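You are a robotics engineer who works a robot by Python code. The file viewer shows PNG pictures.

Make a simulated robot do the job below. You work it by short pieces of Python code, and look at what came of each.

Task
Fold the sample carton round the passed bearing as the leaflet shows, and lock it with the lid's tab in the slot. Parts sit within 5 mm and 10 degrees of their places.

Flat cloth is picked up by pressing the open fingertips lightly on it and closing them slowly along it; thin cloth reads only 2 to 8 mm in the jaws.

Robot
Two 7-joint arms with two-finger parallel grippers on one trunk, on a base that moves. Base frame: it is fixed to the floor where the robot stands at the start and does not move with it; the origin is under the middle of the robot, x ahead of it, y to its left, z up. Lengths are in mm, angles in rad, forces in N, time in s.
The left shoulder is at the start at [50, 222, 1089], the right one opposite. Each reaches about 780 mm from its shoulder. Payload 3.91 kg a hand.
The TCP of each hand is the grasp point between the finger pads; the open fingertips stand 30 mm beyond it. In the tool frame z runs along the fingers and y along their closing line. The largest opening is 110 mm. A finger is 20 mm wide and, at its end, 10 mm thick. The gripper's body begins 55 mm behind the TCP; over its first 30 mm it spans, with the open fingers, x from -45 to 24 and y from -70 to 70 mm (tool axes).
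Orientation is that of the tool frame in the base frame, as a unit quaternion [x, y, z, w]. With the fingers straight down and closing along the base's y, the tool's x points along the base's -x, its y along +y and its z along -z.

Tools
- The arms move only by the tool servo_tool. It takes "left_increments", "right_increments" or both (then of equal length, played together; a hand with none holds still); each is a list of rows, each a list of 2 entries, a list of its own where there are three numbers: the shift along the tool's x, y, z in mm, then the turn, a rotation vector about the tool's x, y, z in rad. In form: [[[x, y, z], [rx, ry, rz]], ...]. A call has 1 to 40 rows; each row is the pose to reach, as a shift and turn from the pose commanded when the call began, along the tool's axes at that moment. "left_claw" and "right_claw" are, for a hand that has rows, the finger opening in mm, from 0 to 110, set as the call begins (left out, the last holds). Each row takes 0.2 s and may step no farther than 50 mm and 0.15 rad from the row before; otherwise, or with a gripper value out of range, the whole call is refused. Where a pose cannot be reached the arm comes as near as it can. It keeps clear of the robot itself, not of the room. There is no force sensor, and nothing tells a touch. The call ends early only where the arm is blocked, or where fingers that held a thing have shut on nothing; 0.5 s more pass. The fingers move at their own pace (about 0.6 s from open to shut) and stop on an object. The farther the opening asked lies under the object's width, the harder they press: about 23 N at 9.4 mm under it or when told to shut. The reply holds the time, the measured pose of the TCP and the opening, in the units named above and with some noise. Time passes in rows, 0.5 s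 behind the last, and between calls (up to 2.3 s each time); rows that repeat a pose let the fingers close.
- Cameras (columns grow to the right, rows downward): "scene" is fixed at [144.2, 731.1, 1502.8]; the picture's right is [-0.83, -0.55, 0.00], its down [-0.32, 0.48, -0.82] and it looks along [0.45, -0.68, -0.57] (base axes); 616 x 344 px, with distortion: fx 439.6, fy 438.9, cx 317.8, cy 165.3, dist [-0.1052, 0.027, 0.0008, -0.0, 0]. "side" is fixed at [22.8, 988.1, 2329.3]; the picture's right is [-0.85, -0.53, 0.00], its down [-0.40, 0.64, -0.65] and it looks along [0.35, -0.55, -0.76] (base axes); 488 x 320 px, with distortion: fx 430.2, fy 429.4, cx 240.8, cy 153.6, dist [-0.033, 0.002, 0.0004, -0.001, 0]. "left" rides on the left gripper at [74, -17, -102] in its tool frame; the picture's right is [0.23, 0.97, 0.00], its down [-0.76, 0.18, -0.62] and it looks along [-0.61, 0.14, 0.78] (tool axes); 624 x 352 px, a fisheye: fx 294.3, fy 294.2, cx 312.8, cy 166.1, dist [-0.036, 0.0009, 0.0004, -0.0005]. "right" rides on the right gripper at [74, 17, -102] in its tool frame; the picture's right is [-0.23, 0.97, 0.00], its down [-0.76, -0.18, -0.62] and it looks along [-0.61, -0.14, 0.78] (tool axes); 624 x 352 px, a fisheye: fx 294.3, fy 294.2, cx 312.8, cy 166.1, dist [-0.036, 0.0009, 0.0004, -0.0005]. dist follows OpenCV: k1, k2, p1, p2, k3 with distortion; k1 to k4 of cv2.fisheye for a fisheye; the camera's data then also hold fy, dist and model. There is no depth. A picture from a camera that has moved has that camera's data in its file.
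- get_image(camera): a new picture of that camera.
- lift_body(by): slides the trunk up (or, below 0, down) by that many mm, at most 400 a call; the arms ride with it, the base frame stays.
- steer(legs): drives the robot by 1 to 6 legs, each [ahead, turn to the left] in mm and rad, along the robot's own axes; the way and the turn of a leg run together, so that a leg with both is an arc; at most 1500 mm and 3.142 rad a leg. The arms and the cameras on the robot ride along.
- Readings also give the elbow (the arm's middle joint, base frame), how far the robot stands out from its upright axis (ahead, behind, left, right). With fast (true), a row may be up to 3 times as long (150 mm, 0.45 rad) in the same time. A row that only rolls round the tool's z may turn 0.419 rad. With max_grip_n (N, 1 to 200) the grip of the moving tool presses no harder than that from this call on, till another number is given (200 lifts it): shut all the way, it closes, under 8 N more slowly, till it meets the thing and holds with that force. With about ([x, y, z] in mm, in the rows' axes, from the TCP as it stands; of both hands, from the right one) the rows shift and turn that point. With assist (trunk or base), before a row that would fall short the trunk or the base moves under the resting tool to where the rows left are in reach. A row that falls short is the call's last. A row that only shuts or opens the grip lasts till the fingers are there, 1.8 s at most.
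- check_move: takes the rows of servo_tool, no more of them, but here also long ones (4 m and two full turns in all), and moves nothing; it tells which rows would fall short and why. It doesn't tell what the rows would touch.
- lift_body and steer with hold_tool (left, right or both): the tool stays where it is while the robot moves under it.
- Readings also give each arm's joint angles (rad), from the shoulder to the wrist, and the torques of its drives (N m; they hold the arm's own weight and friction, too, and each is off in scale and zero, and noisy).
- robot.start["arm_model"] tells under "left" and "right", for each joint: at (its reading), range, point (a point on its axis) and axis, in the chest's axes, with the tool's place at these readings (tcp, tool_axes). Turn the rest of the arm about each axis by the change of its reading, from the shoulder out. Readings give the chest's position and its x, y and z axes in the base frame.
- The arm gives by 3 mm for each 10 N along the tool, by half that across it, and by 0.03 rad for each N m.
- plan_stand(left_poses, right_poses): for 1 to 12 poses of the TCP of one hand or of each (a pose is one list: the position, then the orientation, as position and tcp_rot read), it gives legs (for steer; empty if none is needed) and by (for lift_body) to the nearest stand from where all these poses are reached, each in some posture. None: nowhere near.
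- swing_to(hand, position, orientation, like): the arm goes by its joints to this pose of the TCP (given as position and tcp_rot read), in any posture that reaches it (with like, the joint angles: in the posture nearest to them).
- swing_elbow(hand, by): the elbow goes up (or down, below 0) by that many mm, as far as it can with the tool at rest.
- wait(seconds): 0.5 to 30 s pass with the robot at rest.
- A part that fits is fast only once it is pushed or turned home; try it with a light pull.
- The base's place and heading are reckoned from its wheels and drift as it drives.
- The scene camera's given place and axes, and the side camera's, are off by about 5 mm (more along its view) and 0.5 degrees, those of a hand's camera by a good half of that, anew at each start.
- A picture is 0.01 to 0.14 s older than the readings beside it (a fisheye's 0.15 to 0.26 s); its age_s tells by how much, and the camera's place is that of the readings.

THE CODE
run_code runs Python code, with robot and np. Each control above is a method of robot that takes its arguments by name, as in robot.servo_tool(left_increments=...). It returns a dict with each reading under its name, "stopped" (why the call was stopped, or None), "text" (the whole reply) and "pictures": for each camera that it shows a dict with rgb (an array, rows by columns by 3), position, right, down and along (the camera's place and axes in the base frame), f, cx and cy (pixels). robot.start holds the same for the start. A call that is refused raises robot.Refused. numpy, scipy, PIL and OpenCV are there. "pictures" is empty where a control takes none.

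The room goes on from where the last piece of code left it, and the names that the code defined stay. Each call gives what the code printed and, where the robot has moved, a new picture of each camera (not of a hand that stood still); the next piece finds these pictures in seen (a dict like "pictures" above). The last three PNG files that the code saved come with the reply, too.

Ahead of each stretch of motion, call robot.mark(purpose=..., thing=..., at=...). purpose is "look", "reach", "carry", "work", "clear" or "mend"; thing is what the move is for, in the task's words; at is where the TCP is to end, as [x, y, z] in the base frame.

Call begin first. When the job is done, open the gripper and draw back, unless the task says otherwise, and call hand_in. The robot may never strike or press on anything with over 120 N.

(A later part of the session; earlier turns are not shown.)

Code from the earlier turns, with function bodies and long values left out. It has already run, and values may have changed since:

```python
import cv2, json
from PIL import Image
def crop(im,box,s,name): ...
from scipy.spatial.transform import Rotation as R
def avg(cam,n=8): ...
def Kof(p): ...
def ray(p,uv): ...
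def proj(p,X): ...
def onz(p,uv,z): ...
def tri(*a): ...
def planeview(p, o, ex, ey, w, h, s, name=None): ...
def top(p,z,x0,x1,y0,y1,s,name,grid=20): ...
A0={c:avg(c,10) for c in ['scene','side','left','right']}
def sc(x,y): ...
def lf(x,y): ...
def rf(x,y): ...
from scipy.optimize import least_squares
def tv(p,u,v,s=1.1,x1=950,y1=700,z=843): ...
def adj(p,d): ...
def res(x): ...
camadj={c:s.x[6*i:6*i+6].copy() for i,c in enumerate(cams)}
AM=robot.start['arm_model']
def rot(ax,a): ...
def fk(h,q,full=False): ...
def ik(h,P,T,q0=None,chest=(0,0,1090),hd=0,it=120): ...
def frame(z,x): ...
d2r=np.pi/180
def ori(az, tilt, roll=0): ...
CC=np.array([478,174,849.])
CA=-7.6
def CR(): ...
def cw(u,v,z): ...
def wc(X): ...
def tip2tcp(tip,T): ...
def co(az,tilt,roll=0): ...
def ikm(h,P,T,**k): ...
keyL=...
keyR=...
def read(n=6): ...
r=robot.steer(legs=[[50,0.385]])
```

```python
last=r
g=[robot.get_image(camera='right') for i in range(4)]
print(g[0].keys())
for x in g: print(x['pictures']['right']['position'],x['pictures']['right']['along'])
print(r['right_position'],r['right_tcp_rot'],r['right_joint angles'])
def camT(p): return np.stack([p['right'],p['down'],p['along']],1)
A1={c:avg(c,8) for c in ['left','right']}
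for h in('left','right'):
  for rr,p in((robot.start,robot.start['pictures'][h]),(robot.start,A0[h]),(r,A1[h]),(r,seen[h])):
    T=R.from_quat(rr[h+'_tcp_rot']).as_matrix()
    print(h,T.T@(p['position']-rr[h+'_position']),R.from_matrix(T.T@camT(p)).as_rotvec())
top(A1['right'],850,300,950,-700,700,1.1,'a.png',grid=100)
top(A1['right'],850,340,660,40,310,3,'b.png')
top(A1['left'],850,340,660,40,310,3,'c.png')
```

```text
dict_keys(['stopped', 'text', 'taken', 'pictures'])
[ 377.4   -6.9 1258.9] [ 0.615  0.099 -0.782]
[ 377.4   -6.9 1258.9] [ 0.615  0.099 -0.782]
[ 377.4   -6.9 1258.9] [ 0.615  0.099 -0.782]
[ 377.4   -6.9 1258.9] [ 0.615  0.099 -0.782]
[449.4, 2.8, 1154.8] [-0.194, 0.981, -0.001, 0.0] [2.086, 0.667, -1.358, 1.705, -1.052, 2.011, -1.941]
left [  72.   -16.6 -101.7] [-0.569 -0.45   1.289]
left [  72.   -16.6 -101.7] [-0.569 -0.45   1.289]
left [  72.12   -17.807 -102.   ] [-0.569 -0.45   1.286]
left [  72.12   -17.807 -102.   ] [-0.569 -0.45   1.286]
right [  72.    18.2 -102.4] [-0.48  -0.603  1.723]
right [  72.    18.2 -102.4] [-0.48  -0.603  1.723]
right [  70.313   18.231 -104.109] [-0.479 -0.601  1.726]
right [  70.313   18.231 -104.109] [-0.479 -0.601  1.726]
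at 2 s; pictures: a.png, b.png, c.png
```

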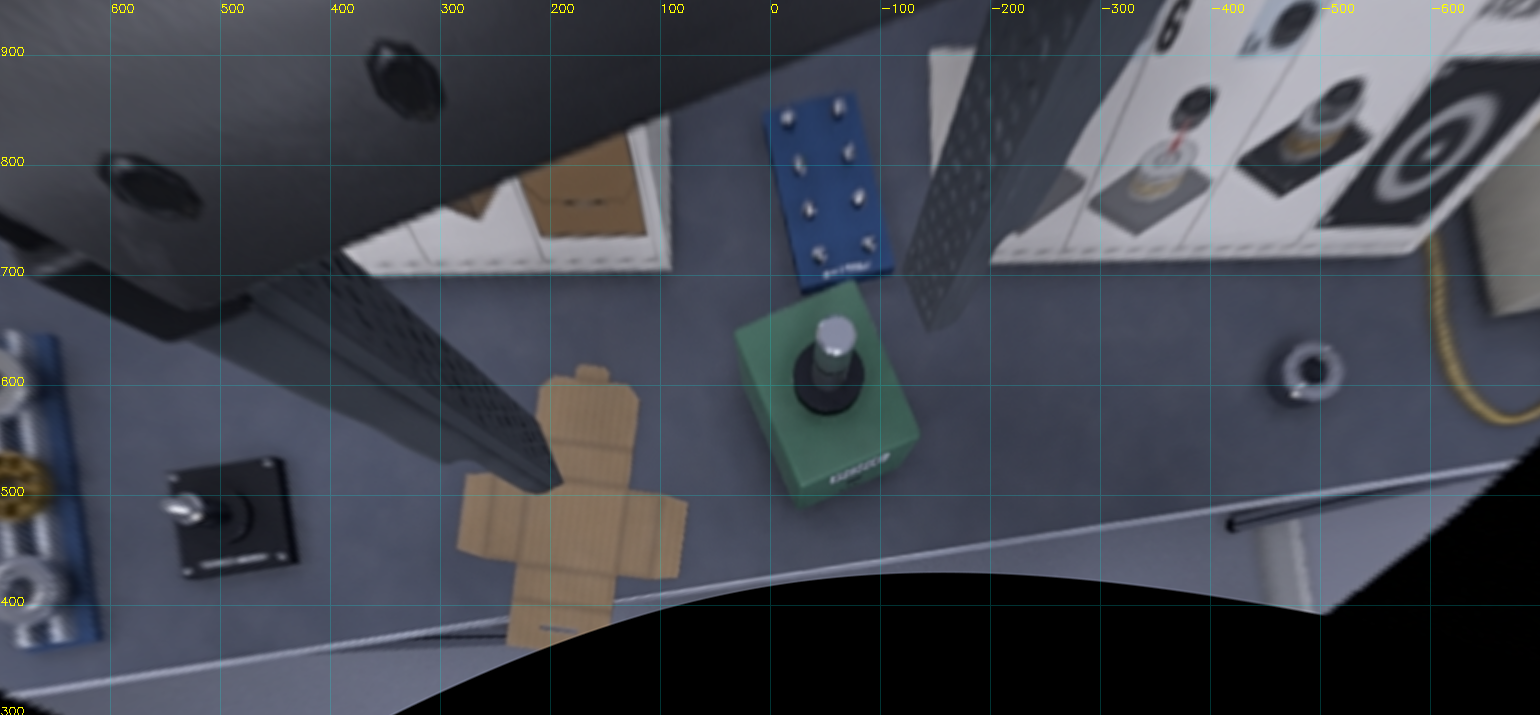

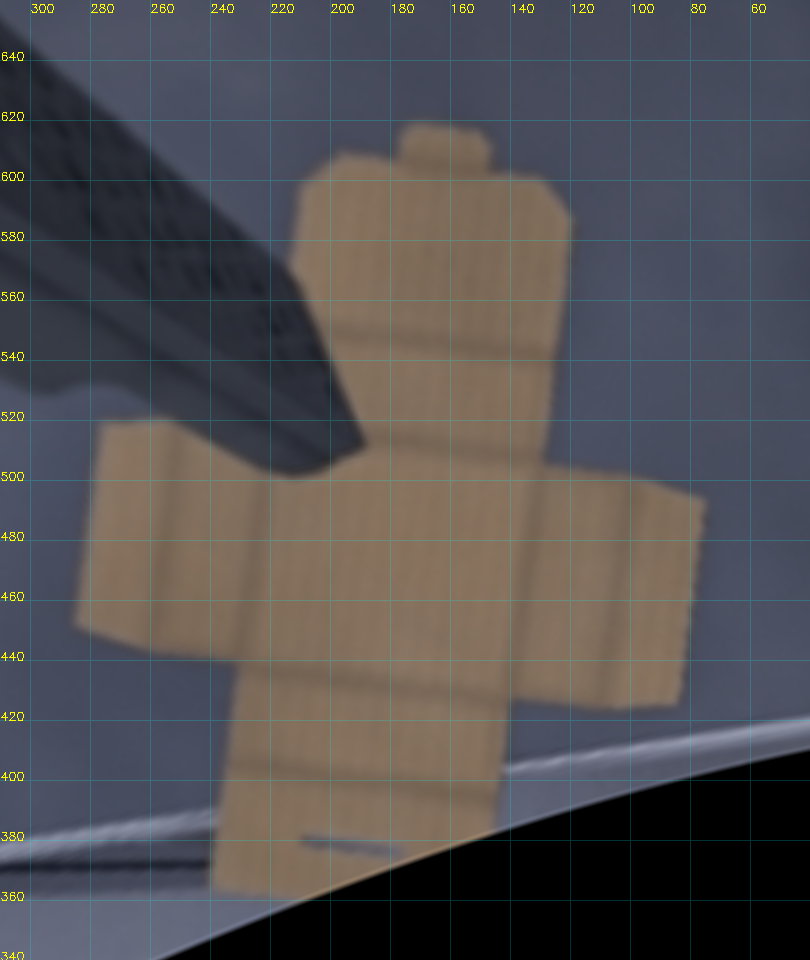

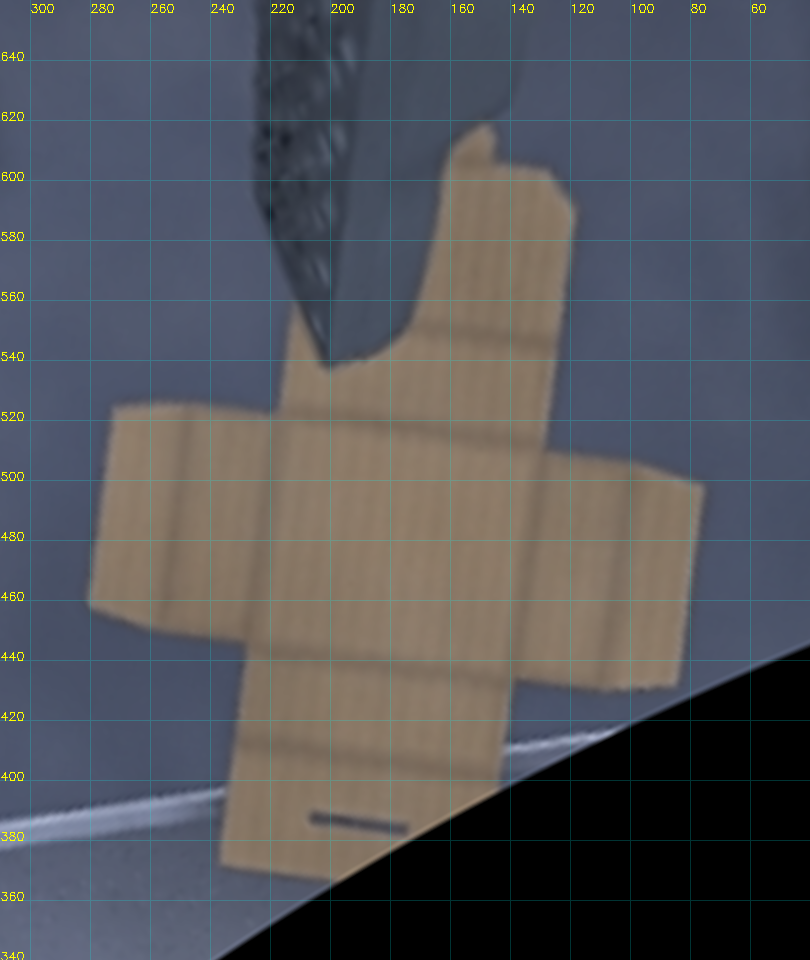

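```python
from scipy.spatial.transform import Slerp
from scipy.interpolate import PchipInterpolator
HD=0.3884;CH=np.array([48.3,8.,1089.3])
cmd={h:(CH+rot([0,0,1],HD)@np.array(AM[h]['tcp']),rot([0,0,1],HD)@frame([0,0,-1],[-1,0,0])) for h in('left','right')}
print(cmd)
LOG=[]
def path(h,wps,v=35,w=.12,ease=True,n=None,start=None):
    P0,T0=start or cmd[h]
    Ps=np.array([P0]+[np.array(p,float) for p,t in wps]);Rs=R.from_matrix([T0]+[t for p,t in wps])
    d=np.maximum(np.linalg.norm(np.diff(Ps,axis=0),axis=1)/v,(Rs[:-1].inv()*Rs[1:]).magnitude()/w)+1e-6
    s=np.r_[0,np.cumsum(d)];f=PchipInterpolator(s,Ps);g=Slerp(s,Rs)
    n=n or max(1,int(np.ceil(s[-1]*(1.3 if ease else 1))))
    t=np.arange(1,n+1)/n
    if ease:t=.4*t+.6*(3*t*t-2*t**3)
    t=np.clip(t*s[-1],0,s[-1])
    return [(f(x),g(x).as_matrix()) for x in t]
def rows(h,poses):
    P0,T0=cmd[h]
    return [[[round(float(x),3) for x in T0.T@(p-P0)],[round(float(x),5) for x in R.from_matrix(T0.T@t).as_rotvec()]] for p,t in poses]
def args(left,right):
    n=max(len(left or []),len(right or []));k={}
    for h,ps in(('left',left),('right',right)):
        if ps:k[h+'_increments']=rows(h,list(ps)+[ps[-1]]*(n-len(ps)))
    return k
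def chk(left=None,right=None):
    t=robot.check_move(**args(left,right))['text'];print(t);return t
def go(left=None,right=None,lc=None,rc=None,quiet=False,**kw):
    global last
    k=args(left,right)
    if lc is not None:k['left_claw']=lc
    if rc is not None:k['right_claw']=rc
    r=robot.servo_tool(**k,**kw);last=r
    for h,ps in(('left',left),('right',right)):
        if ps:
            cmd[h]=(np.array(ps[-1][0],float),ps[-1][1])
            p=robot.get_image(camera=h)['pictures'][h]
            LOG.append((h,cmd[h],{a:b for a,b in r.items() if a!='pictures'},p))
            T=cmd[h][1]
            if not quiet: print(h,'cmd',cmd[h][0].round(1),'err',(r[h+'_position']-cmd[h][0]).round(1),'rot',R.from_matrix(R.from_quat(r[h+'_tcp_rot']).as_matrix()@T.T).as_rotvec().round(3),'open',r[h+'_opening'],'\n  cam',(T.T@(p['position']-cmd[h][0])).round(1),R.from_matrix(T.T@camT(p)).as_rotvec().round(4),'\n  q',r[h+'_joint angles'],'tq',r[h+'_joint torques'],'elb',r[h+'_elbow'])
    if r['stopped']:print('STOPPED',r['text'])
    return r
Tb=ori(-40,0)
ps=path('right',[([560,-330,1080],ori(-20,0)),([603,-476,960],Tb)],v=42)
print(len(ps));chk(right=ps)
```

```text
{'left': (array([ 349.018,  277.022, 1189.3  ]), array([[-0.926, -0.379,  0.   ],
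       [-0.379,  0.926,  0.   ],
       [ 0.   ,  0.   , -1.   ]])), 'right': (array([ 451.763,    2.16 , 1155.6  ]), array([[-0.926, -0.379,  0.   ],
       [-0.379,  0.926,  0.   ],
       [ 0.   ,  0.   , -1.   ]]))}
18
every row is in reach
at 2 s; pictures: scene, side
```

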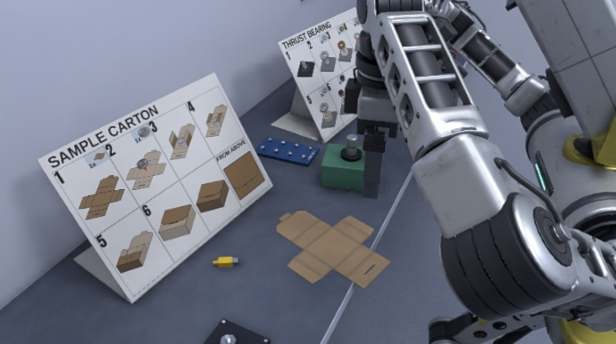

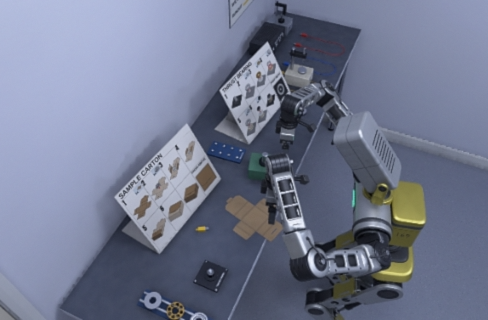

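```python
robot.mark(purpose='reach',thing='passed bearing',at=[603,-476,882])
r=go(right=ps,rc=75);print(r['text'])
B1=avg('right',6)
top(B1,865,540,660,-540,-410,7,'a.png',grid=10)
crop(B1['rgb'],(150,20,480,240),4,'b.png')
```

```text
right cmd [ 603. -476.  960.] err [ 0.   2.  -0.4] rot [-0.004  0.001 -0.002] open 75.1 
  cam [  74.7   20.  -103.8] [-0.478 -0.609  1.724] 
  q [2.539, 1.508, -2.393, 1.1, -1.595, 1.724, -2.489] tq [5.97, -10.9, 5.86, 0.31, -0.04, 0.12, 0.1] elb [318.7, -442.5, 1107.7]
t: 5.9
left_position: [348.4, 277.7, 1188.7]
left_tcp_rot: [-0.195, 0.981, 0.0, 0.0]
left_opening: 110.0
left_joint angles: [2.218, 0.555, -1.464, 1.539, -0.988, 2.002, -1.997]
left_joint torques: [10.93, -2.44, 5.18, -2.35, -0.11, 0.04, -0.01]
left_elbow: [151.6, 441.1, 1247.6]
right_position: [603.0, -474.0, 959.6]
right_tcp_rot: [0.343, 0.939, -0.002, 0.0]
right_opening: 75.1
right_joint angles: [2.539, 1.508, -2.393, 1.1, -1.595, 1.724, -2.489]
right_joint torques: [5.97, -10.9, 5.86, 0.31, -0.04, 0.12, 0.1]
right_elbow: [318.7, -442.5, 1107.7]
right joints allow a turn about the tool's z of: [5.411, -0.524]
trunk travel left (down, up): [-331.0, 151.0]
robot x, y, heading: [48.6, 13.3, 0.393]
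stands out: [425.0, 293.0, 427.0, 704.0]
chest position: [48.3, 8.8, 1088.4]
chest axes: [[0.9254, 0.3791, 0.0], [-0.3791, 0.9254, 0.0], [0.0, 0.0, 1.0]]
at 6 s; pictures: scene, right, side, a.png, b.png
```

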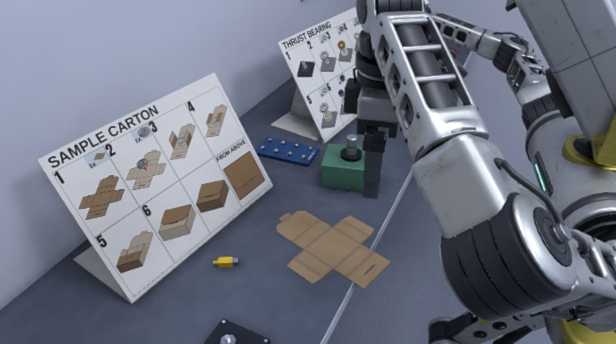

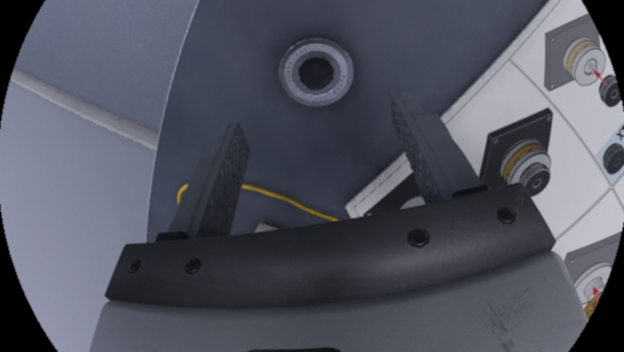

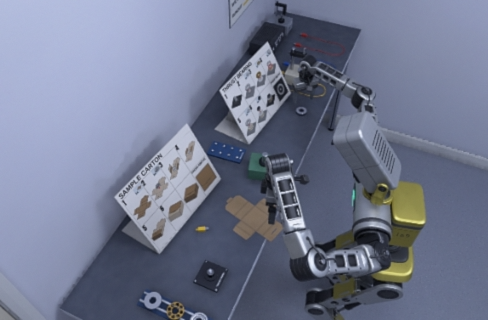

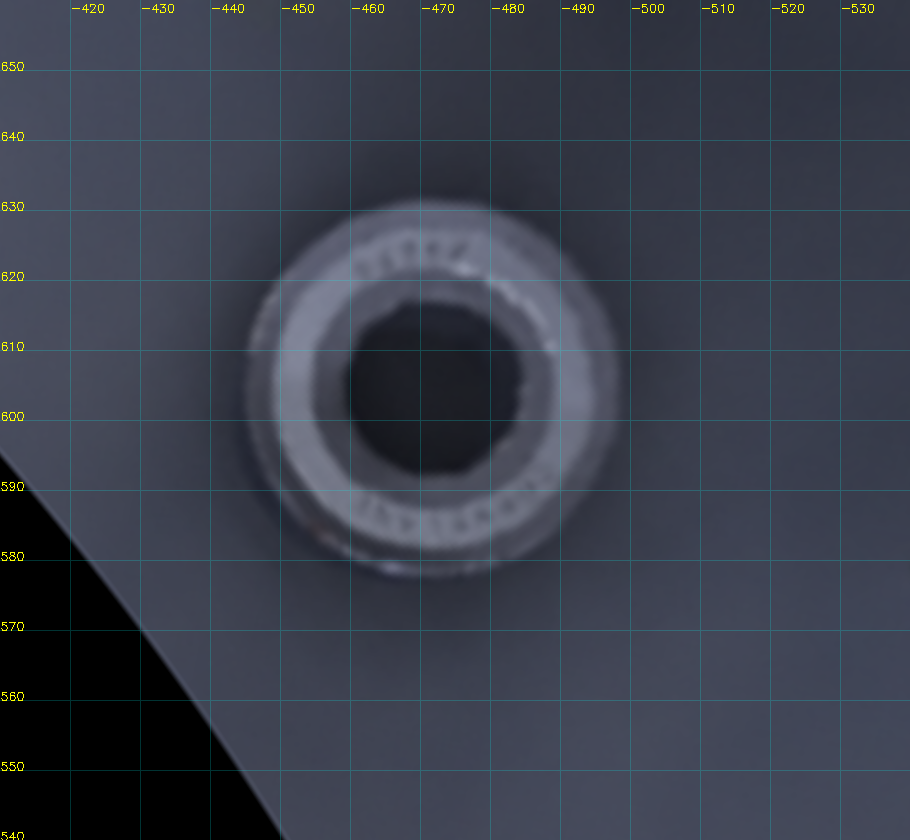

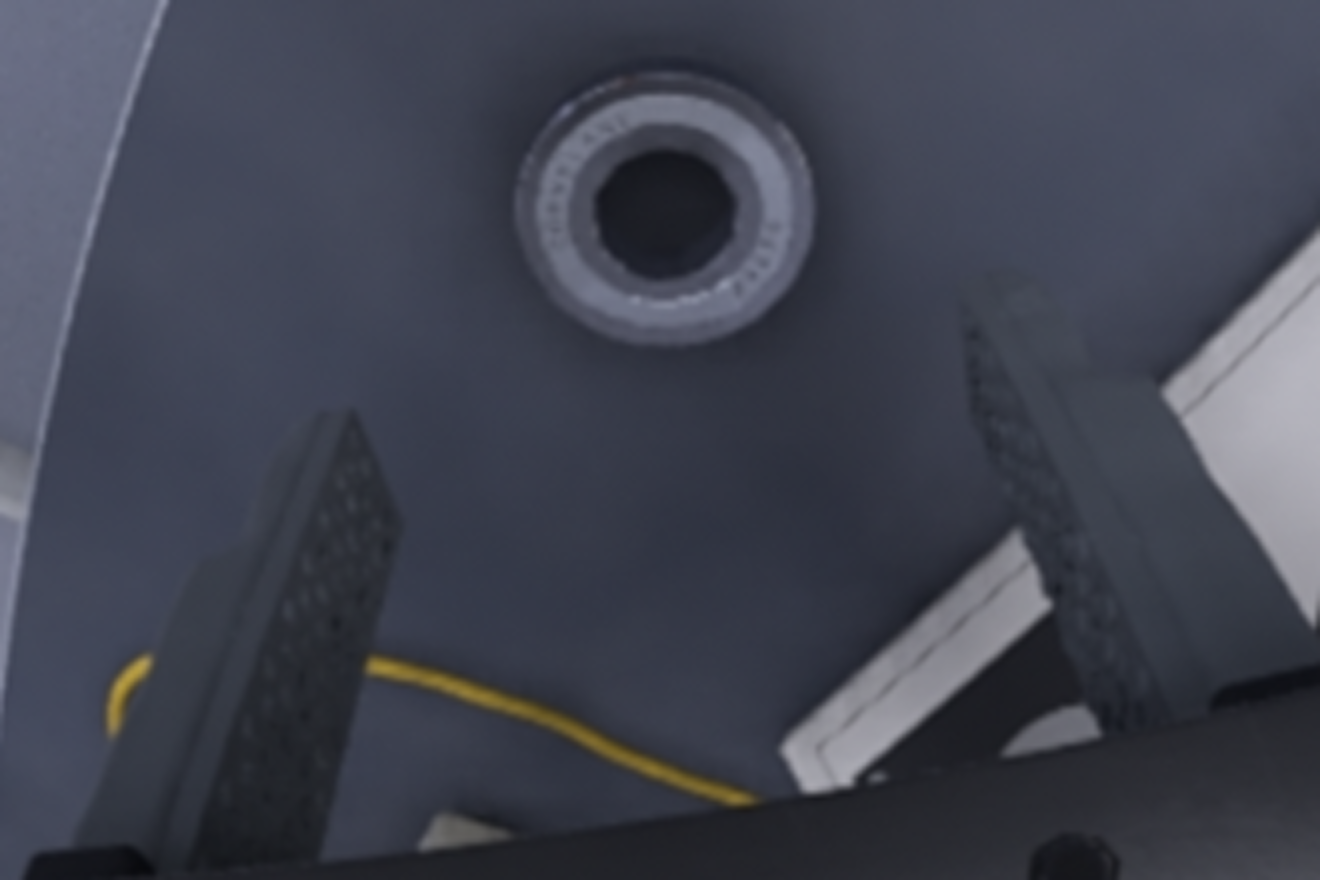

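```python
MT={'right':(np.array([72,18.2,-103.]),R.from_rotvec([-0.479,-0.604,1.724]).as_matrix()),'left':(np.array([72,-17.2,-101.8]),R.from_rotvec([-0.569,-0.45,1.2875]).as_matrix())}
def toolcam(h,p,P=np.zeros(3),T=np.eye(3)):
    q=dict(p);q['position']=P+T@MT[h][0];M=T@MT[h][1];q['right'],q['down'],q['along']=M.T;return q
def tile(p,c,half=25,s=10,marks=(),gain=True):
    x0,y0=int(c[0]-half),int(c[1]-half)
    im=p['rgb'][y0:y0+2*half,x0:x0+2*half].astype(float)
    if gain:
        lo,hi=np.percentile(im,[1,92]);im=(im-lo)/(hi-lo)*230
    im=cv2.resize(np.clip(im,0,255).astype(np.uint8),None,fx=s,fy=s,interpolation=cv2.INTER_CUBIC)
    for m in marks: cv2.circle(im,(int((m[0]-x0+.5)*s),int((m[1]-y0+.5)*s)),3,(255,0,0),-1)
    cv2.putText(im,f'{x0},{y0}',(2,14),0,.5,(255,255,0),1)
    return im
def ftiles(h,p,op):
    q=toolcam(h,p);o=[]
    for sg in(-1,1):
        m=proj(q,[[10,sg*op/2,30],[-10,sg*op/2,30],[10,sg*(op/2+10),30]]);print(h,op,sg,m.round(1).tolist())
        o.append(tile(p,m[:2].mean(0),marks=m))
    return np.hstack(o)
Image.fromarray(np.vstack([ftiles('right',B1,75),ftiles('right',A1['right'],110)])).save('a.png')
Image.fromarray(np.vstack([ftiles('left',A0['left'],110),ftiles('left',A1['left'],110)])).save('b.png')
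```

```text
right 75 -1 [[236.6, 116.9], [249.3, 147.0], [220.1, 121.2]]
right 75 1 [[379.3, 86.7], [383.6, 120.6], [398.5, 83.6]]
right 110 -1 [[208.2, 124.4], [221.9, 153.0], [193.3, 128.5]]
right 110 1 [[412.6, 81.4], [414.8, 115.3], [430.7, 78.8]]
left 110 -1 [[210.2, 82.2], [208.2, 116.2], [192.0, 79.7]]
left 110 1 [[416.3, 125.0], [402.5, 153.8], [431.4, 129.2]]
left 110 -1 [[210.2, 82.2], [208.2, 116.2], [192.0, 79.7]]
left 110 1 [[416.3, 125.0], [402.5, 153.8], [431.4, 129.2]]
at 6 s; pictures: a.png, b.png
```

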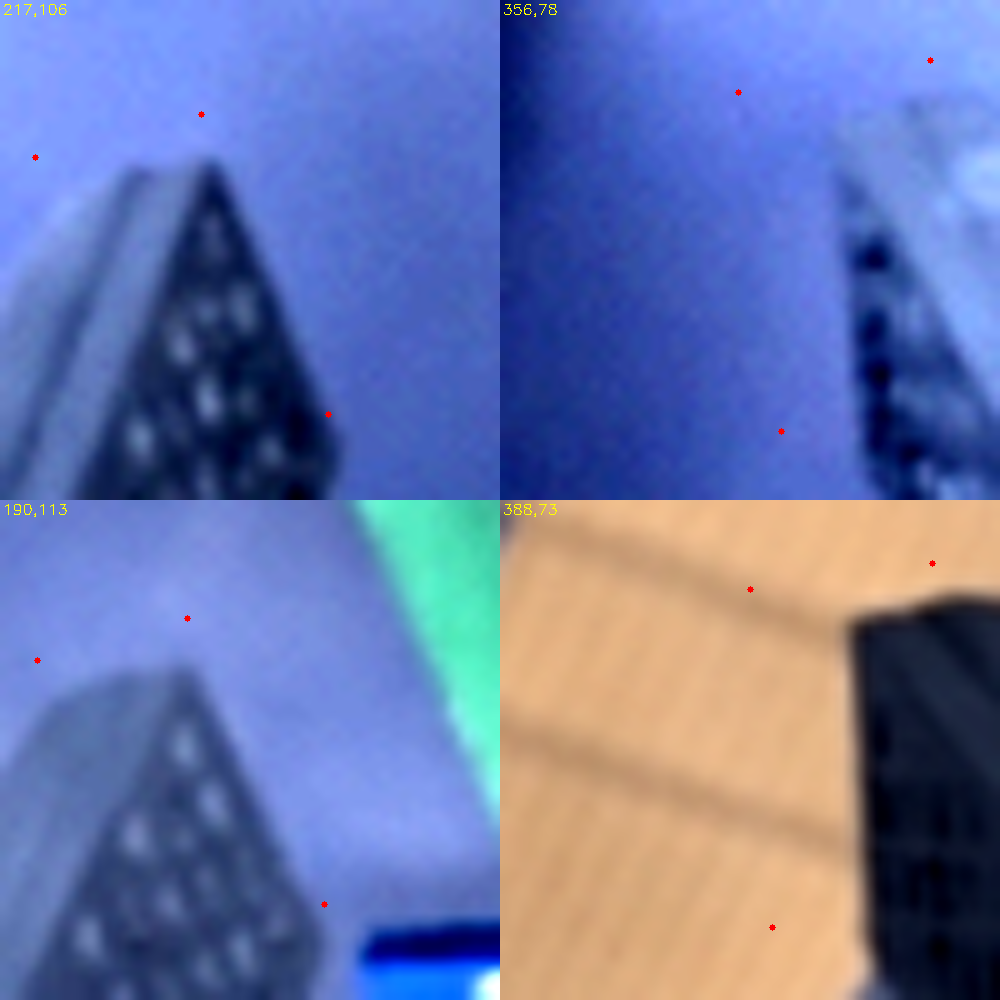

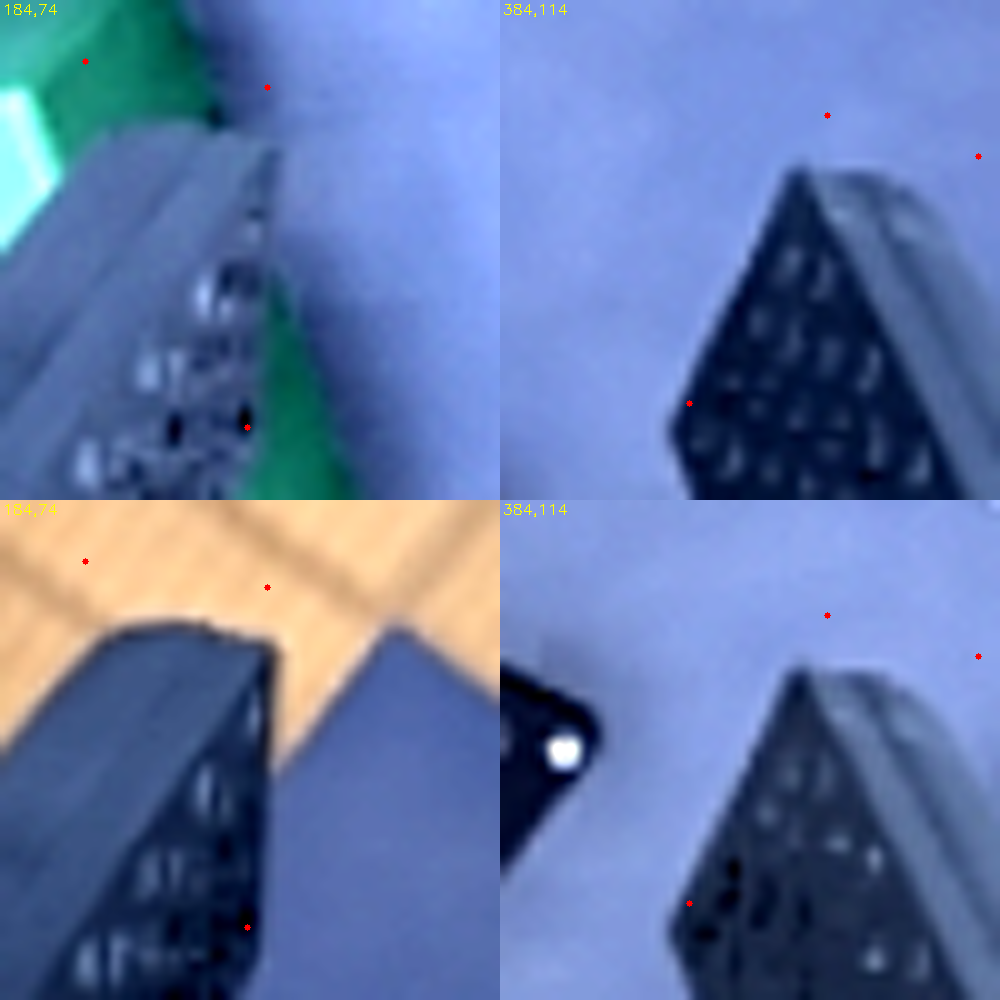

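```python
MT0={h:(MT[h][0].copy(),MT[h][1].copy()) for h in MT}
FO={'right':[(1,-37.5,237.4,121.0),(-1,-37.5,250.7,150.0),(1,37.5,388.8,90.0),(1,-55,208.3,128.8),(-1,-55,222.2,156.5),(1,55,422.3,84.7),(-1,55,424.2,117)],
'left':[(1,-55,211.3,87.8),(-1,-55,209.5,119.5),(1,55,413.7,129.5),(-1,55,400.2,157)]}
def setm(h,d): MT[h]=(MT0[h][0]+d[:3],R.from_rotvec(d[3:]).as_matrix()@MT0[h][1])
def fres(h,hw,zt=30):
    q=toolcam(h,A0[h]);F=np.array(FO[h])
    return (proj(q,np.c_[F[:,0]*hw,F[:,1],np.full(len(F),zt)])-F[:,2:]).ravel()
def res(x):
    r=[]
    for i,h in enumerate(('left','right')):
        d=x[6*i:6*i+6];setm(h,d);r+=list(fres(h,x[12])/.4)+list(d[:3]/4)+list(d[3:]/.004)
    return np.array(r)
s=least_squares(res,np.r_[np.zeros(12),10],x_scale='jac');res(s.x);print(s.cost,s.x);mx=s.x.copy()
def fix(h,p):
    T=camT(p)@MT0[h][1].T;T=R.from_matrix(T).as_matrix();P=p['position']-T@MT0[h][0]
    q=toolcam(h,p,P,T);q['P']=P;q['T']=T;return q
q=fix('right',B1);print(q['P'])
ed=[proj(B1,[660-v/7,-410-u/7,865]) for u,v in[(246,388),(620,388),(433,200),(433,576),(433,388)]]
for z in(862,864,866):
    E=np.array([onz(q,e,z) for e in ed]);print(z,np.linalg.norm(E[0]-E[1]),np.linalg.norm(E[2]-E[3]),E[4],E[4]-q['P'])
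print(tri((q,ed[4]),(fix('right',A1['right']),tv(A1['right'],1313,372,z=850))))
```

```text
10.960055426590241 [ 3.115 -0.407 -1.406  0.001  0.001 -0.002 -1.477 -2.936  7.507  0.    -0.002  0.     9.413]
[ 601.897 -473.404  961.016]
862 52.28466639304556 52.548198729658154 [ 602.995 -474.077  862.   ] [  1.098  -0.673 -99.016]
864 51.746499794869074 52.00731959048468 [ 602.53  -473.478  864.   ] [  0.633  -0.074 -97.016]
866 51.20833319669258 51.466440451311314 [ 602.065 -472.88   866.   ] [  0.169   0.525 -95.016]
(array([ 603.8, -474.2,  860.8]), [0.6, 0.6])
at 6 s; pictures: none, as the robot has not moved
```

```python
go(right=path('right',[([603.7,-476.3,881.5],Tb)],v=22))
r=go(right=[cmd['right']],rc=42)
B2=fix('right',avg('right',4))
im=planeview(B2,B2['P']+B2['T']@[-40,-40,18.5],B2['T'][:,1],B2['T'][:,0],80,80,10).copy()
cv2.circle(im,(400,400),260,(255,0,0),1);cv2.circle(im,(400,400),125,(255,0,0),1);Image.fromarray(im).save('a.png');print(B2['P'])
```

```text
right cmd [ 603.7 -476.3  881.5] err [ 1.   1.6 -0.1] rot [-0.005 -0.002  0.   ] open 75.1 
  cam [  74.3   20.  -102.3] [-0.478 -0.608  1.721] 
  q [2.347, 1.531, -2.456, 1.114, -1.503, 1.487, -2.487] tq [5.88, -9.0, 5.76, -0.14, -0.06, 0.07, 0.11] elb [320.6, -444.4, 1092.7]
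right cmd [ 603.7 -476.3  881.5] err [ 1.   1.9 -0.2] rot [-0.005 -0.002  0.   ] open 51.2 
  cam [  74.5   20.1 -102.1] [-0.478 -0.607  1.721] 
  q [2.349, 1.531, -2.456, 1.115, -1.503, 1.487, -2.485] tq [5.35, -9.19, 5.58, -0.37, -0.01, 0.0, 0.1] elb [320.6, -444.4, 1092.7]
[ 602.96  -473.481  880.753]
at 8 s; pictures: scene, right, side, a.png
```

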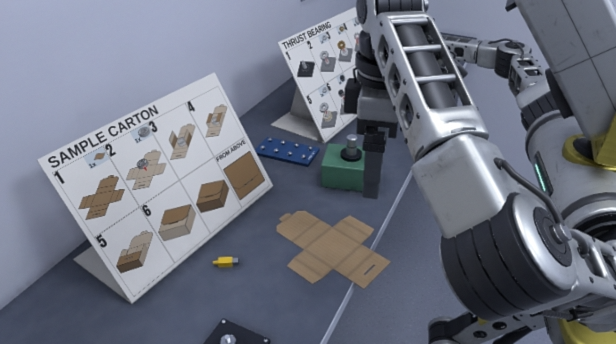

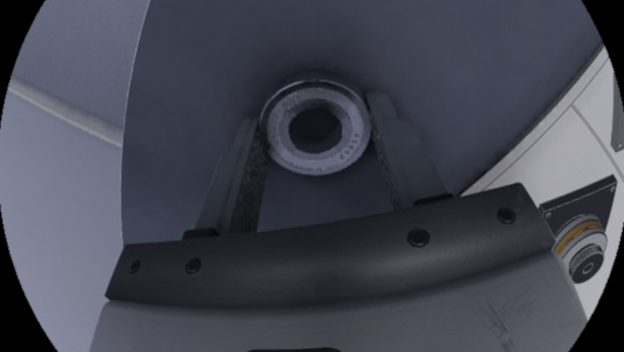

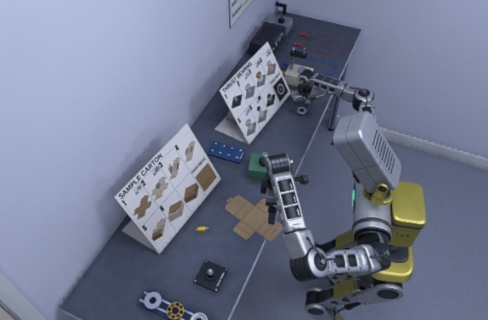

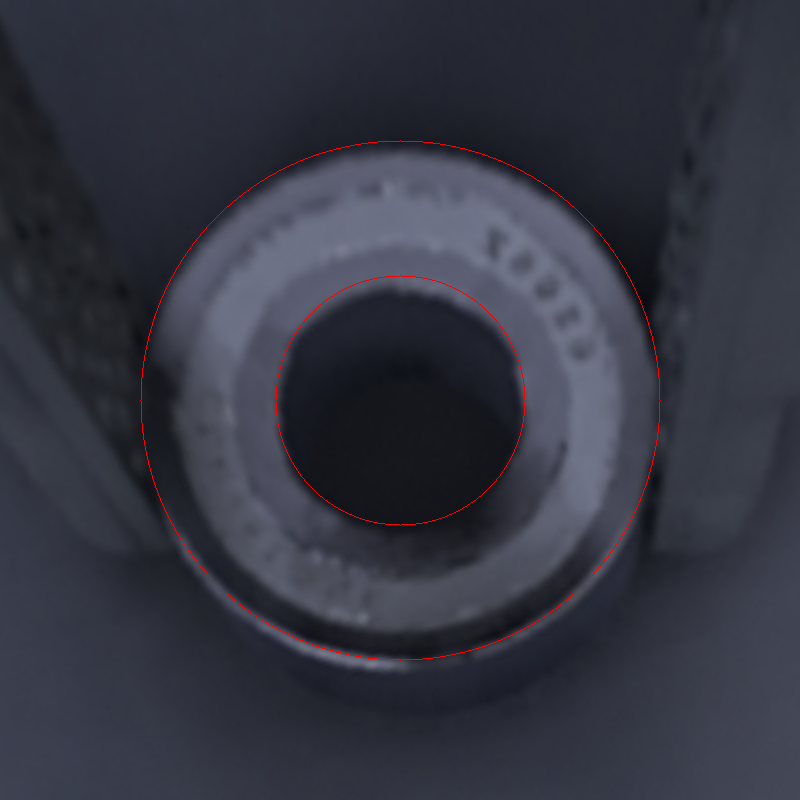

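```python
for h,pts in(('right',[(75,627),(100,423),(706,499),(679,705)]),('left',[(88,606),(113,407),(705,485),(679,686)])):
    q=fix(h,A1[h]);E=np.array([onz(q,proj(A1[h],[660-v/3,310-u/3,850]),849.5) for u,v in pts])
    d=(E[0]+E[1]-E[2]-E[3])/2;print(h,E.mean(0),np.linalg.norm(d),np.degrees(np.arctan2(-d[0],d[1])))
CC=np.array([474,181,848.]);CA=-7.5
def tp(u,v,z,T): return (tip2tcp(cw(u,v,z),T),T)
Tr=co(-90,0);Th=co(0,55)
pr=path('right',[([595,-465,930],Tb),([520,-280,1030],ori(-60,0)),([470,-50,1035],ori(-80,0)),([472,120,985],ori(-93,0)),tp(0,-1,45,Tr)],v=42)
pl=path('left',[tp(-90,0,45,Th)],n=len(pr))
chk(pl,pr)
q=np.array(last['left_joint angles'])
for p,t in pl[::3]+[pl[-1],tp(-52,0,9,Th)]:
    q,e,m,pts=ik('left',p,t,q0=q,chest=CH,hd=HD);print(q,round(e,1),round(m,2),pts[3].round(),pts[5].round())
q=np.array(last['right_joint angles'])
for p,t in pr[::3]+[pr[-1]]:
    q,e,m,pts=ik('right',p,t,q0=q,chest=CH,hd=HD);print(q,round(e,1),round(m,2),pts[3].round(),pts[5].round())
```

```text
right [473.861 174.847 849.5  ] 199.97211194083854 -7.287778904175703
left [475.764 175.9   849.5  ] 199.7492320252803 -7.472166850079518
left hand would fall short: row 18, 19, 20, 21, 22, 23, 24 (row 18: joint 4 at its end (1 is at the shoulder); short by 7.0 mm and 0.035 rad; the last pose is in reach with the trunk moved by 50.0 mm; with assist the robot looks for a place from which the rows are in reach)
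[ 2.611  0.506 -2.034  1.575 -0.714  1.701 -2.237] 0.0 0.31 [  95.  406. 1317.] [ 346.  275. 1374.]
[ 2.55   0.578 -1.944  1.722 -0.833  1.604 -2.167] 0.0 0.4 [  94.  426. 1301.] [ 330.  266. 1347.]
[ 2.518  0.642 -1.925  1.916 -0.97   1.432 -2.104] 0.0 0.45 [  89.  441. 1288.] [ 308.  254. 1307.]
[ 2.5    0.686 -1.963  2.126 -1.166  1.219 -2.008] 0.0 0.39 [  84.  451. 1279.] [ 283.  243. 1256.]
[ 2.468  0.691 -2.045  2.319 -1.478  1.015 -1.825] 0.1 0.19 [  89.  455. 1272.] [ 258.  233. 1198.]
[ 2.356  0.664 -2.117  2.467 -1.947  0.938 -1.539] 0.1 0.05 [ 113.  458. 1255.] [ 237.  225. 1138.]
[ 2.106  0.659 -2.116  2.513 -2.41   1.061 -1.369] 22.3 0.0 [ 147.  471. 1206.] [ 229.  223. 1083.]
[ 1.64   0.746 -1.9    2.513 -2.725  1.254 -1.549] 32.5 0.0 [ 153.  494. 1099.] [ 223.  221. 1036.]
[ 1.456  0.767 -1.826  2.513 -2.862  1.281 -1.635] 27.6 0.0 [ 146.  496. 1058.] [ 216.  219. 1016.]
[ 1.293  0.703 -1.763  2.373 -2.862  1.205 -1.711] 36.8 0.0 [ 156.  484. 1020.] [243. 211. 984.]
[ 2.095  1.552 -2.116  1.132 -1.553  1.556 -2.477] 0.0 0.45 [ 314. -444. 1092.] [ 601. -474. 1088.]
[ 2.028  1.601 -1.823  1.292 -1.641  1.763 -2.313] 0.0 0.24 [ 302. -450. 1089.] [ 586. -449. 1143.]
[ 1.552  1.624 -1.193  1.635 -1.546  1.929 -1.829] 0.0 0.08 [ 294. -454. 1097.] [ 550. -366. 1198.]
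[ 2.288  1.503 -1.861  1.932 -1.368  1.95  -1.202] 0.0 0.06 [ 322. -440. 1111.] [ 512. -253. 1221.]
[ 2.497  1.164 -2.155  2.073 -1.144  1.665 -0.652] 0.0 0.34 [ 362. -392. 1189.] [ 479. -130. 1224.]
[ 2.372  0.744 -2.095  1.95  -1.022  1.443 -0.29 ] 0.0 0.47 [ 406. -290. 1248.] [ 470.  -10. 1221.]
[ 2.222  0.398 -2.075  1.72  -0.995  1.308 -0.079] 0.0 0.49 [ 429. -183. 1252.] [ 472.   95. 1188.]
[ 2.093  0.187 -2.094  1.53  -1.007  1.232  0.022] 0.0 0.47 [ 435. -115. 1228.] [ 473.  158. 1142.]
[ 2.023  0.107 -2.116  1.448 -1.024  1.191  0.056] 0.0 0.45 [ 436.  -89. 1210.] [ 474.  180. 1113.]
at 8 s; pictures: scene, side
```

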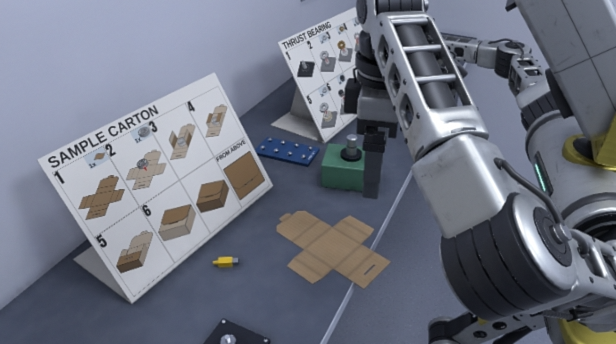

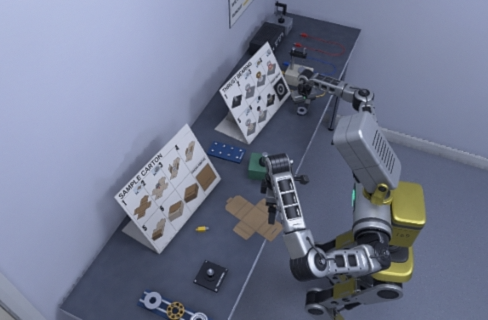

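```python
CC=np.array([474.5,175.3,848.]);CA=-7.4
Tr=co(-90,0);Th=co(0,46)
pr=path('right',[([595,-465,930],Tb),([520,-280,1015],ori(-60,0)),([465,-50,1025],ori(-80,0)),([472,120,980],ori(-93,0)),tp(0,-1,45,Tr)],v=42)
pl=path('left',[tp(-66,5,35,Th)],n=len(pr))
chk(pl,pr)
chk(pl+[tp(-64,5,7,Th)]*7,pr+[tp(0,0,4,Tr),tp(0,0,25,Tr),tp(0,-70,25,Tr),tp(0,-70,0,Tr),tp(0,-62,17,co(-90,35)),tp(0,0,65,Tr),tp(0,70,0,Tr)])
```

```text
every row is in reach
every row is in reach
at 8 s; pictures: scene, side
```

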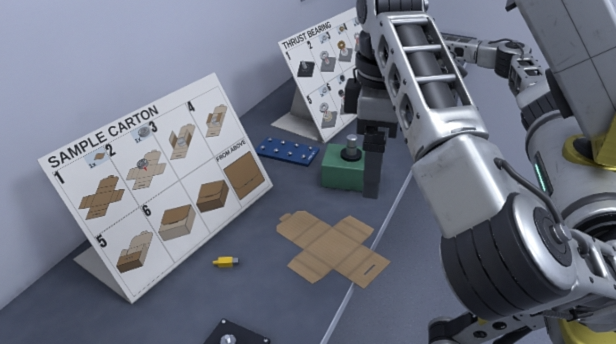

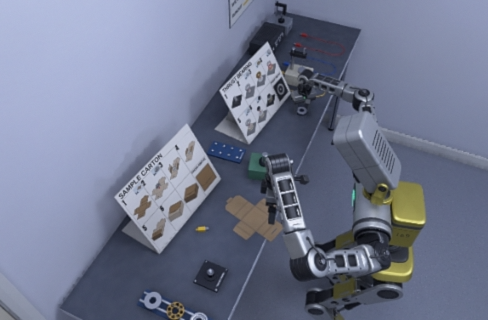

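```python
pl=path('left',[tp(-74,5,30,Th)],n=len(pr))
robot.mark(purpose='carry',thing='passed bearing',at=list(cw(0,0,35)))
r=go(pl,pr,lc=40)
C1={h:fix(h,avg(h,6)) for h in('left','right')}
for h in C1:print(h,C1[h]['P'],wc(C1[h]['P']+30*C1[h]['T'][:,2]))
print(r['chest position'])
crop(C1['right']['rgb'],(60,0,580,270),3,'a.png');crop(C1['left']['rgb'],(60,0,580,270),3,'b.png')
```

```text
left cmd [380.4 192.6 898.8] err [-1.5  2.1 -0.4] rot [-0.002 -0.004  0.005] open 39.9 
  cam [  75.1  -16.9 -102.3] [-0.572 -0.447  1.283] 
  q [1.686, 0.646, -1.951, 2.429, -2.595, 1.171, -1.569] tq [10.23, -1.15, 5.71, 0.8, -0.69, -0.02, 0.0] elb [178.5, 479.1, 1111.1]
right cmd [474.4 174.3 923. ] err [-1.2  0.5 -1.6] rot [0.002 0.001 0.   ] open 42.2 
  cam [  75.7   17.5 -102. ] [-0.478 -0.605  1.72 ] 
  q [1.934, 0.175, -1.986, 1.471, -1.161, 1.281, 0.106] tq [12.85, 1.17, 5.35, -1.91, -0.07, -0.08, 0.06] elb [447.9, -102.8, 1187.0]
left [377.935 193.809 897.037] [-76.549   5.994  28.214]
right [474.172 177.992 922.036] [-0.736  2.628 44.037]
[47.6, 7.7, 1088.6]
at 13 s; pictures: scene, right, left, side, a.png, b.png
```

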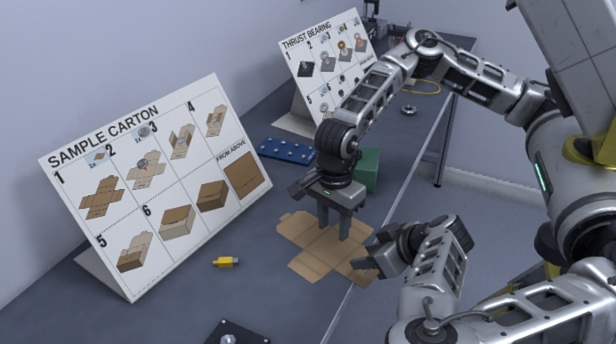

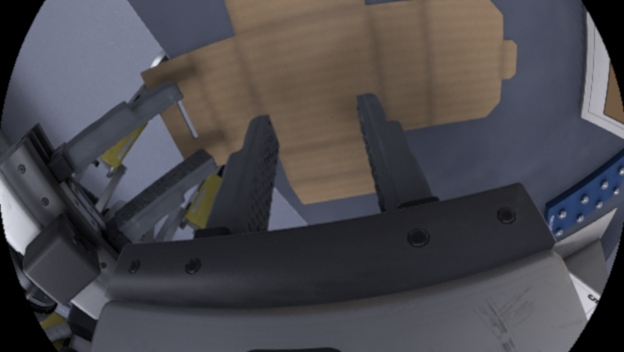

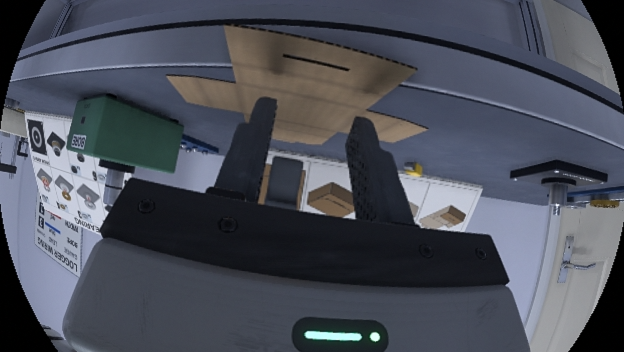

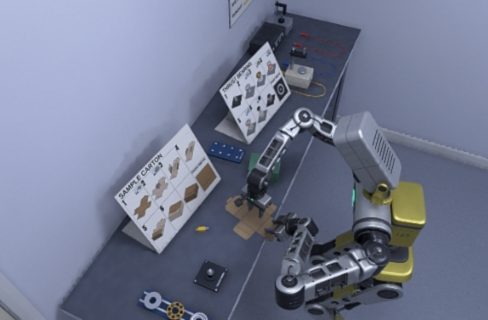

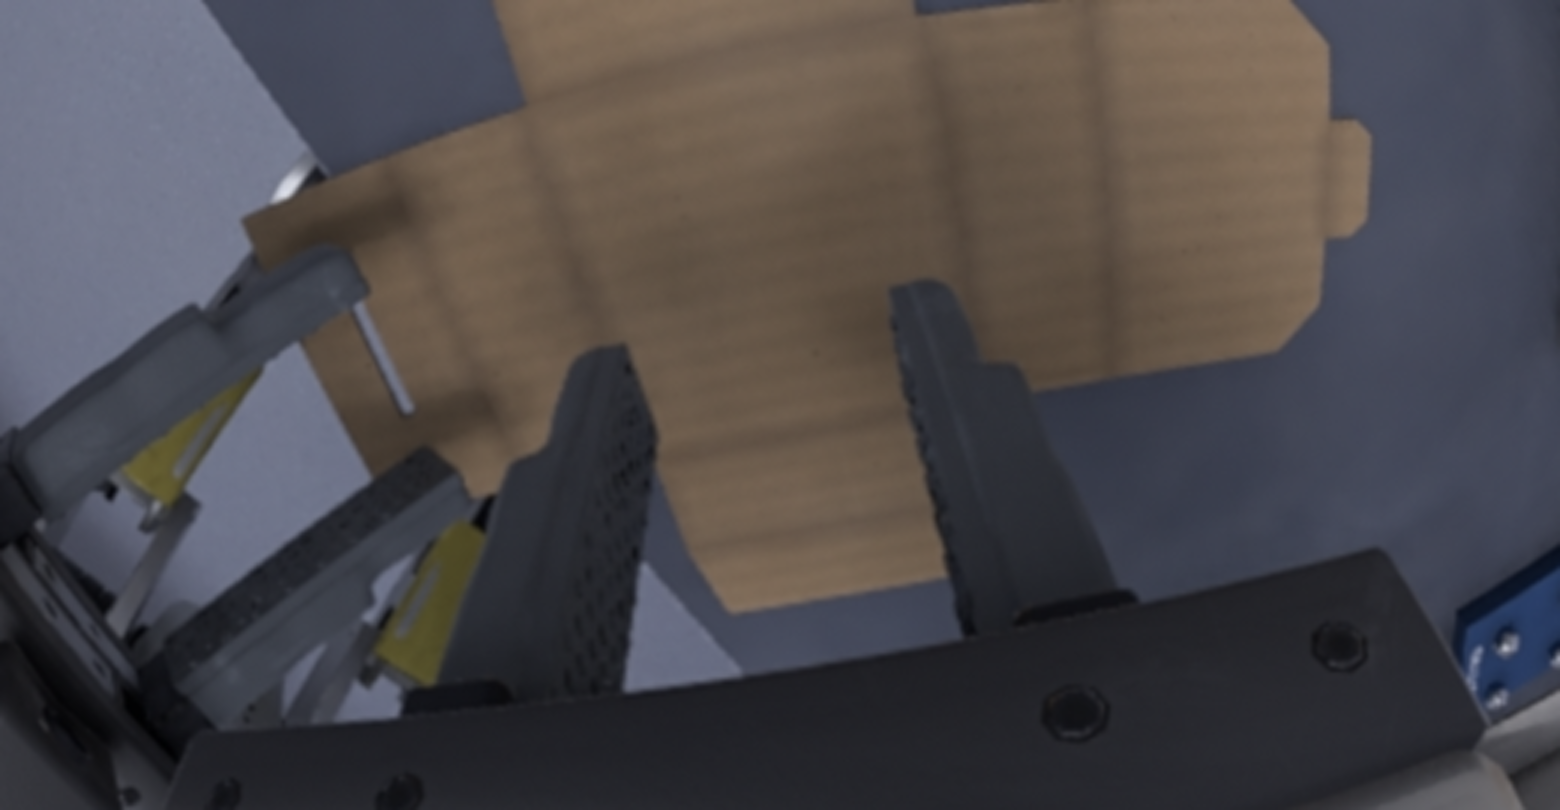

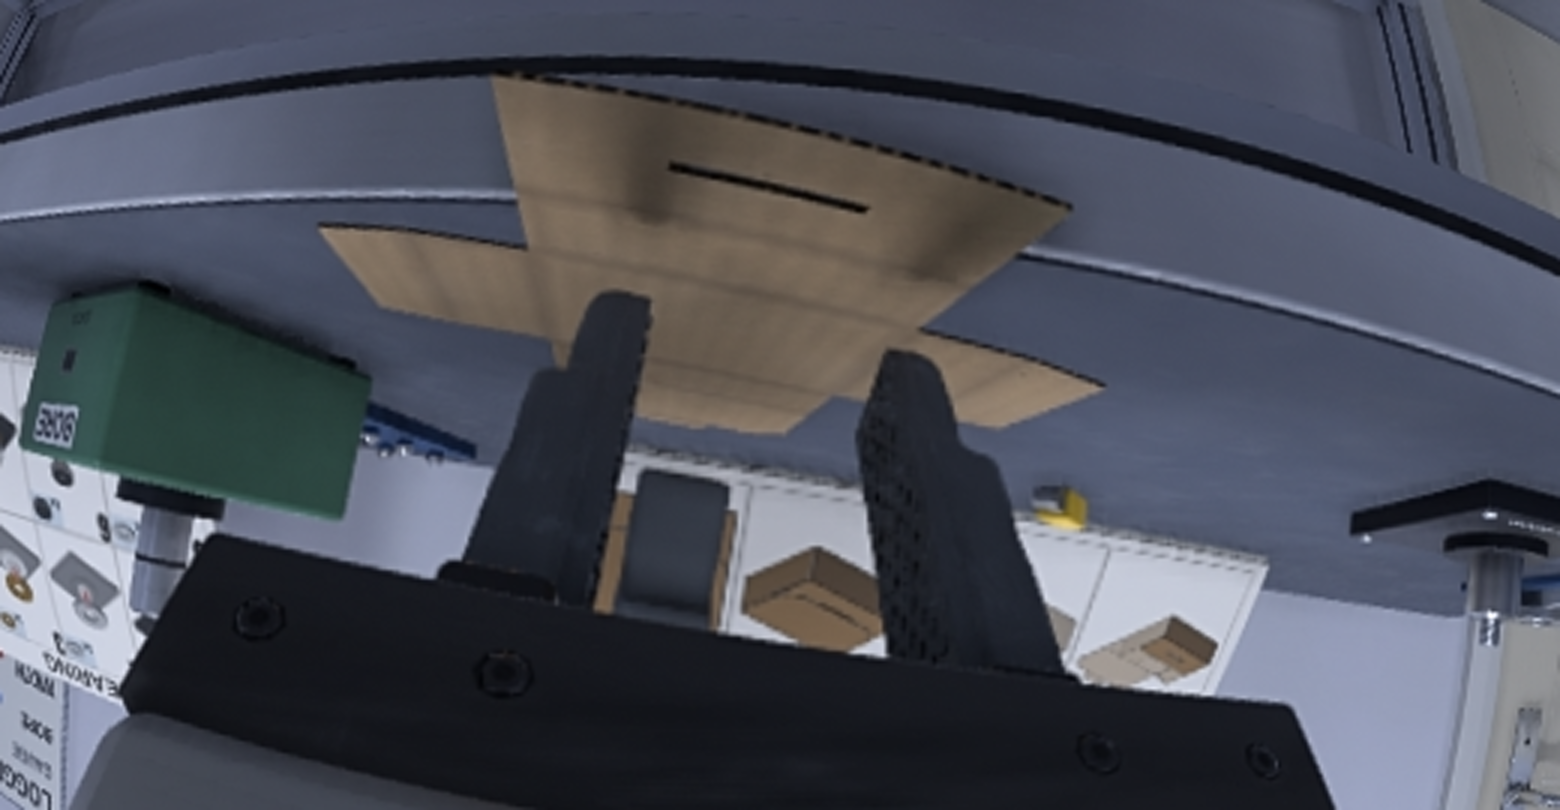

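```python
print(r['text'])
S2=adj(avg('scene',8),camadj['scene']);Sd2=adj(avg('side',8),camadj['side'])
m=proj(S2,[603,-476,864]);print(m)
Image.fromarray(np.hstack([tile(S2,m,marks=[m],gain=False),tile(Sd2,(301,110),gain=False),tile(A0['side'],(301,110),gain=False)])).save('a.png')
b=np.clip(B2['rgb'].astype(float)*1.8,0,255).astype(np.uint8)
crop(b,(210,50,430,210),6,'b.png')
```

```text
t: 13.1
left_position: [378.9, 194.7, 898.4]
left_tcp_rot: [0.057, 0.918, -0.025, 0.392]
left_opening: 39.9
left_joint angles: [1.686, 0.646, -1.951, 2.429, -2.595, 1.171, -1.569]
left_joint torques: [10.23, -1.15, 5.71, 0.8, -0.69, -0.02, 0.0]
left_elbow: [178.5, 479.1, 1111.1]
right_position: [473.2, 174.8, 921.4]
right_tcp_rot: [0.751, 0.66, 0.0, -0.001]
right_opening: 42.2
right_joint angles: [1.934, 0.175, -1.986, 1.471, -1.161, 1.281, 0.106]
right_joint torques: [12.85, 1.17, 5.35, -1.91, -0.07, -0.08, 0.06]
right_elbow: [447.9, -102.8, 1187.0]
left joints allow a turn about the tool's z of: [2.269, -5.585]
right joints allow a turn about the tool's z of: [3.142, -3.142]
trunk travel left (down, up): [-330.0, 152.0]
robot x, y, heading: [48.6, 13.3, 0.393]
stands out: [533.0, 293.0, 454.0, 323.0]
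chest position: [47.6, 7.7, 1088.6]
chest axes: [[0.9254, 0.3791, 0.0001], [-0.3791, 0.9254, 0.0], [-0.0001, -0.0001, 1.0]]
[406.957 104.677]
at 13 s; pictures: a.png, b.png
```

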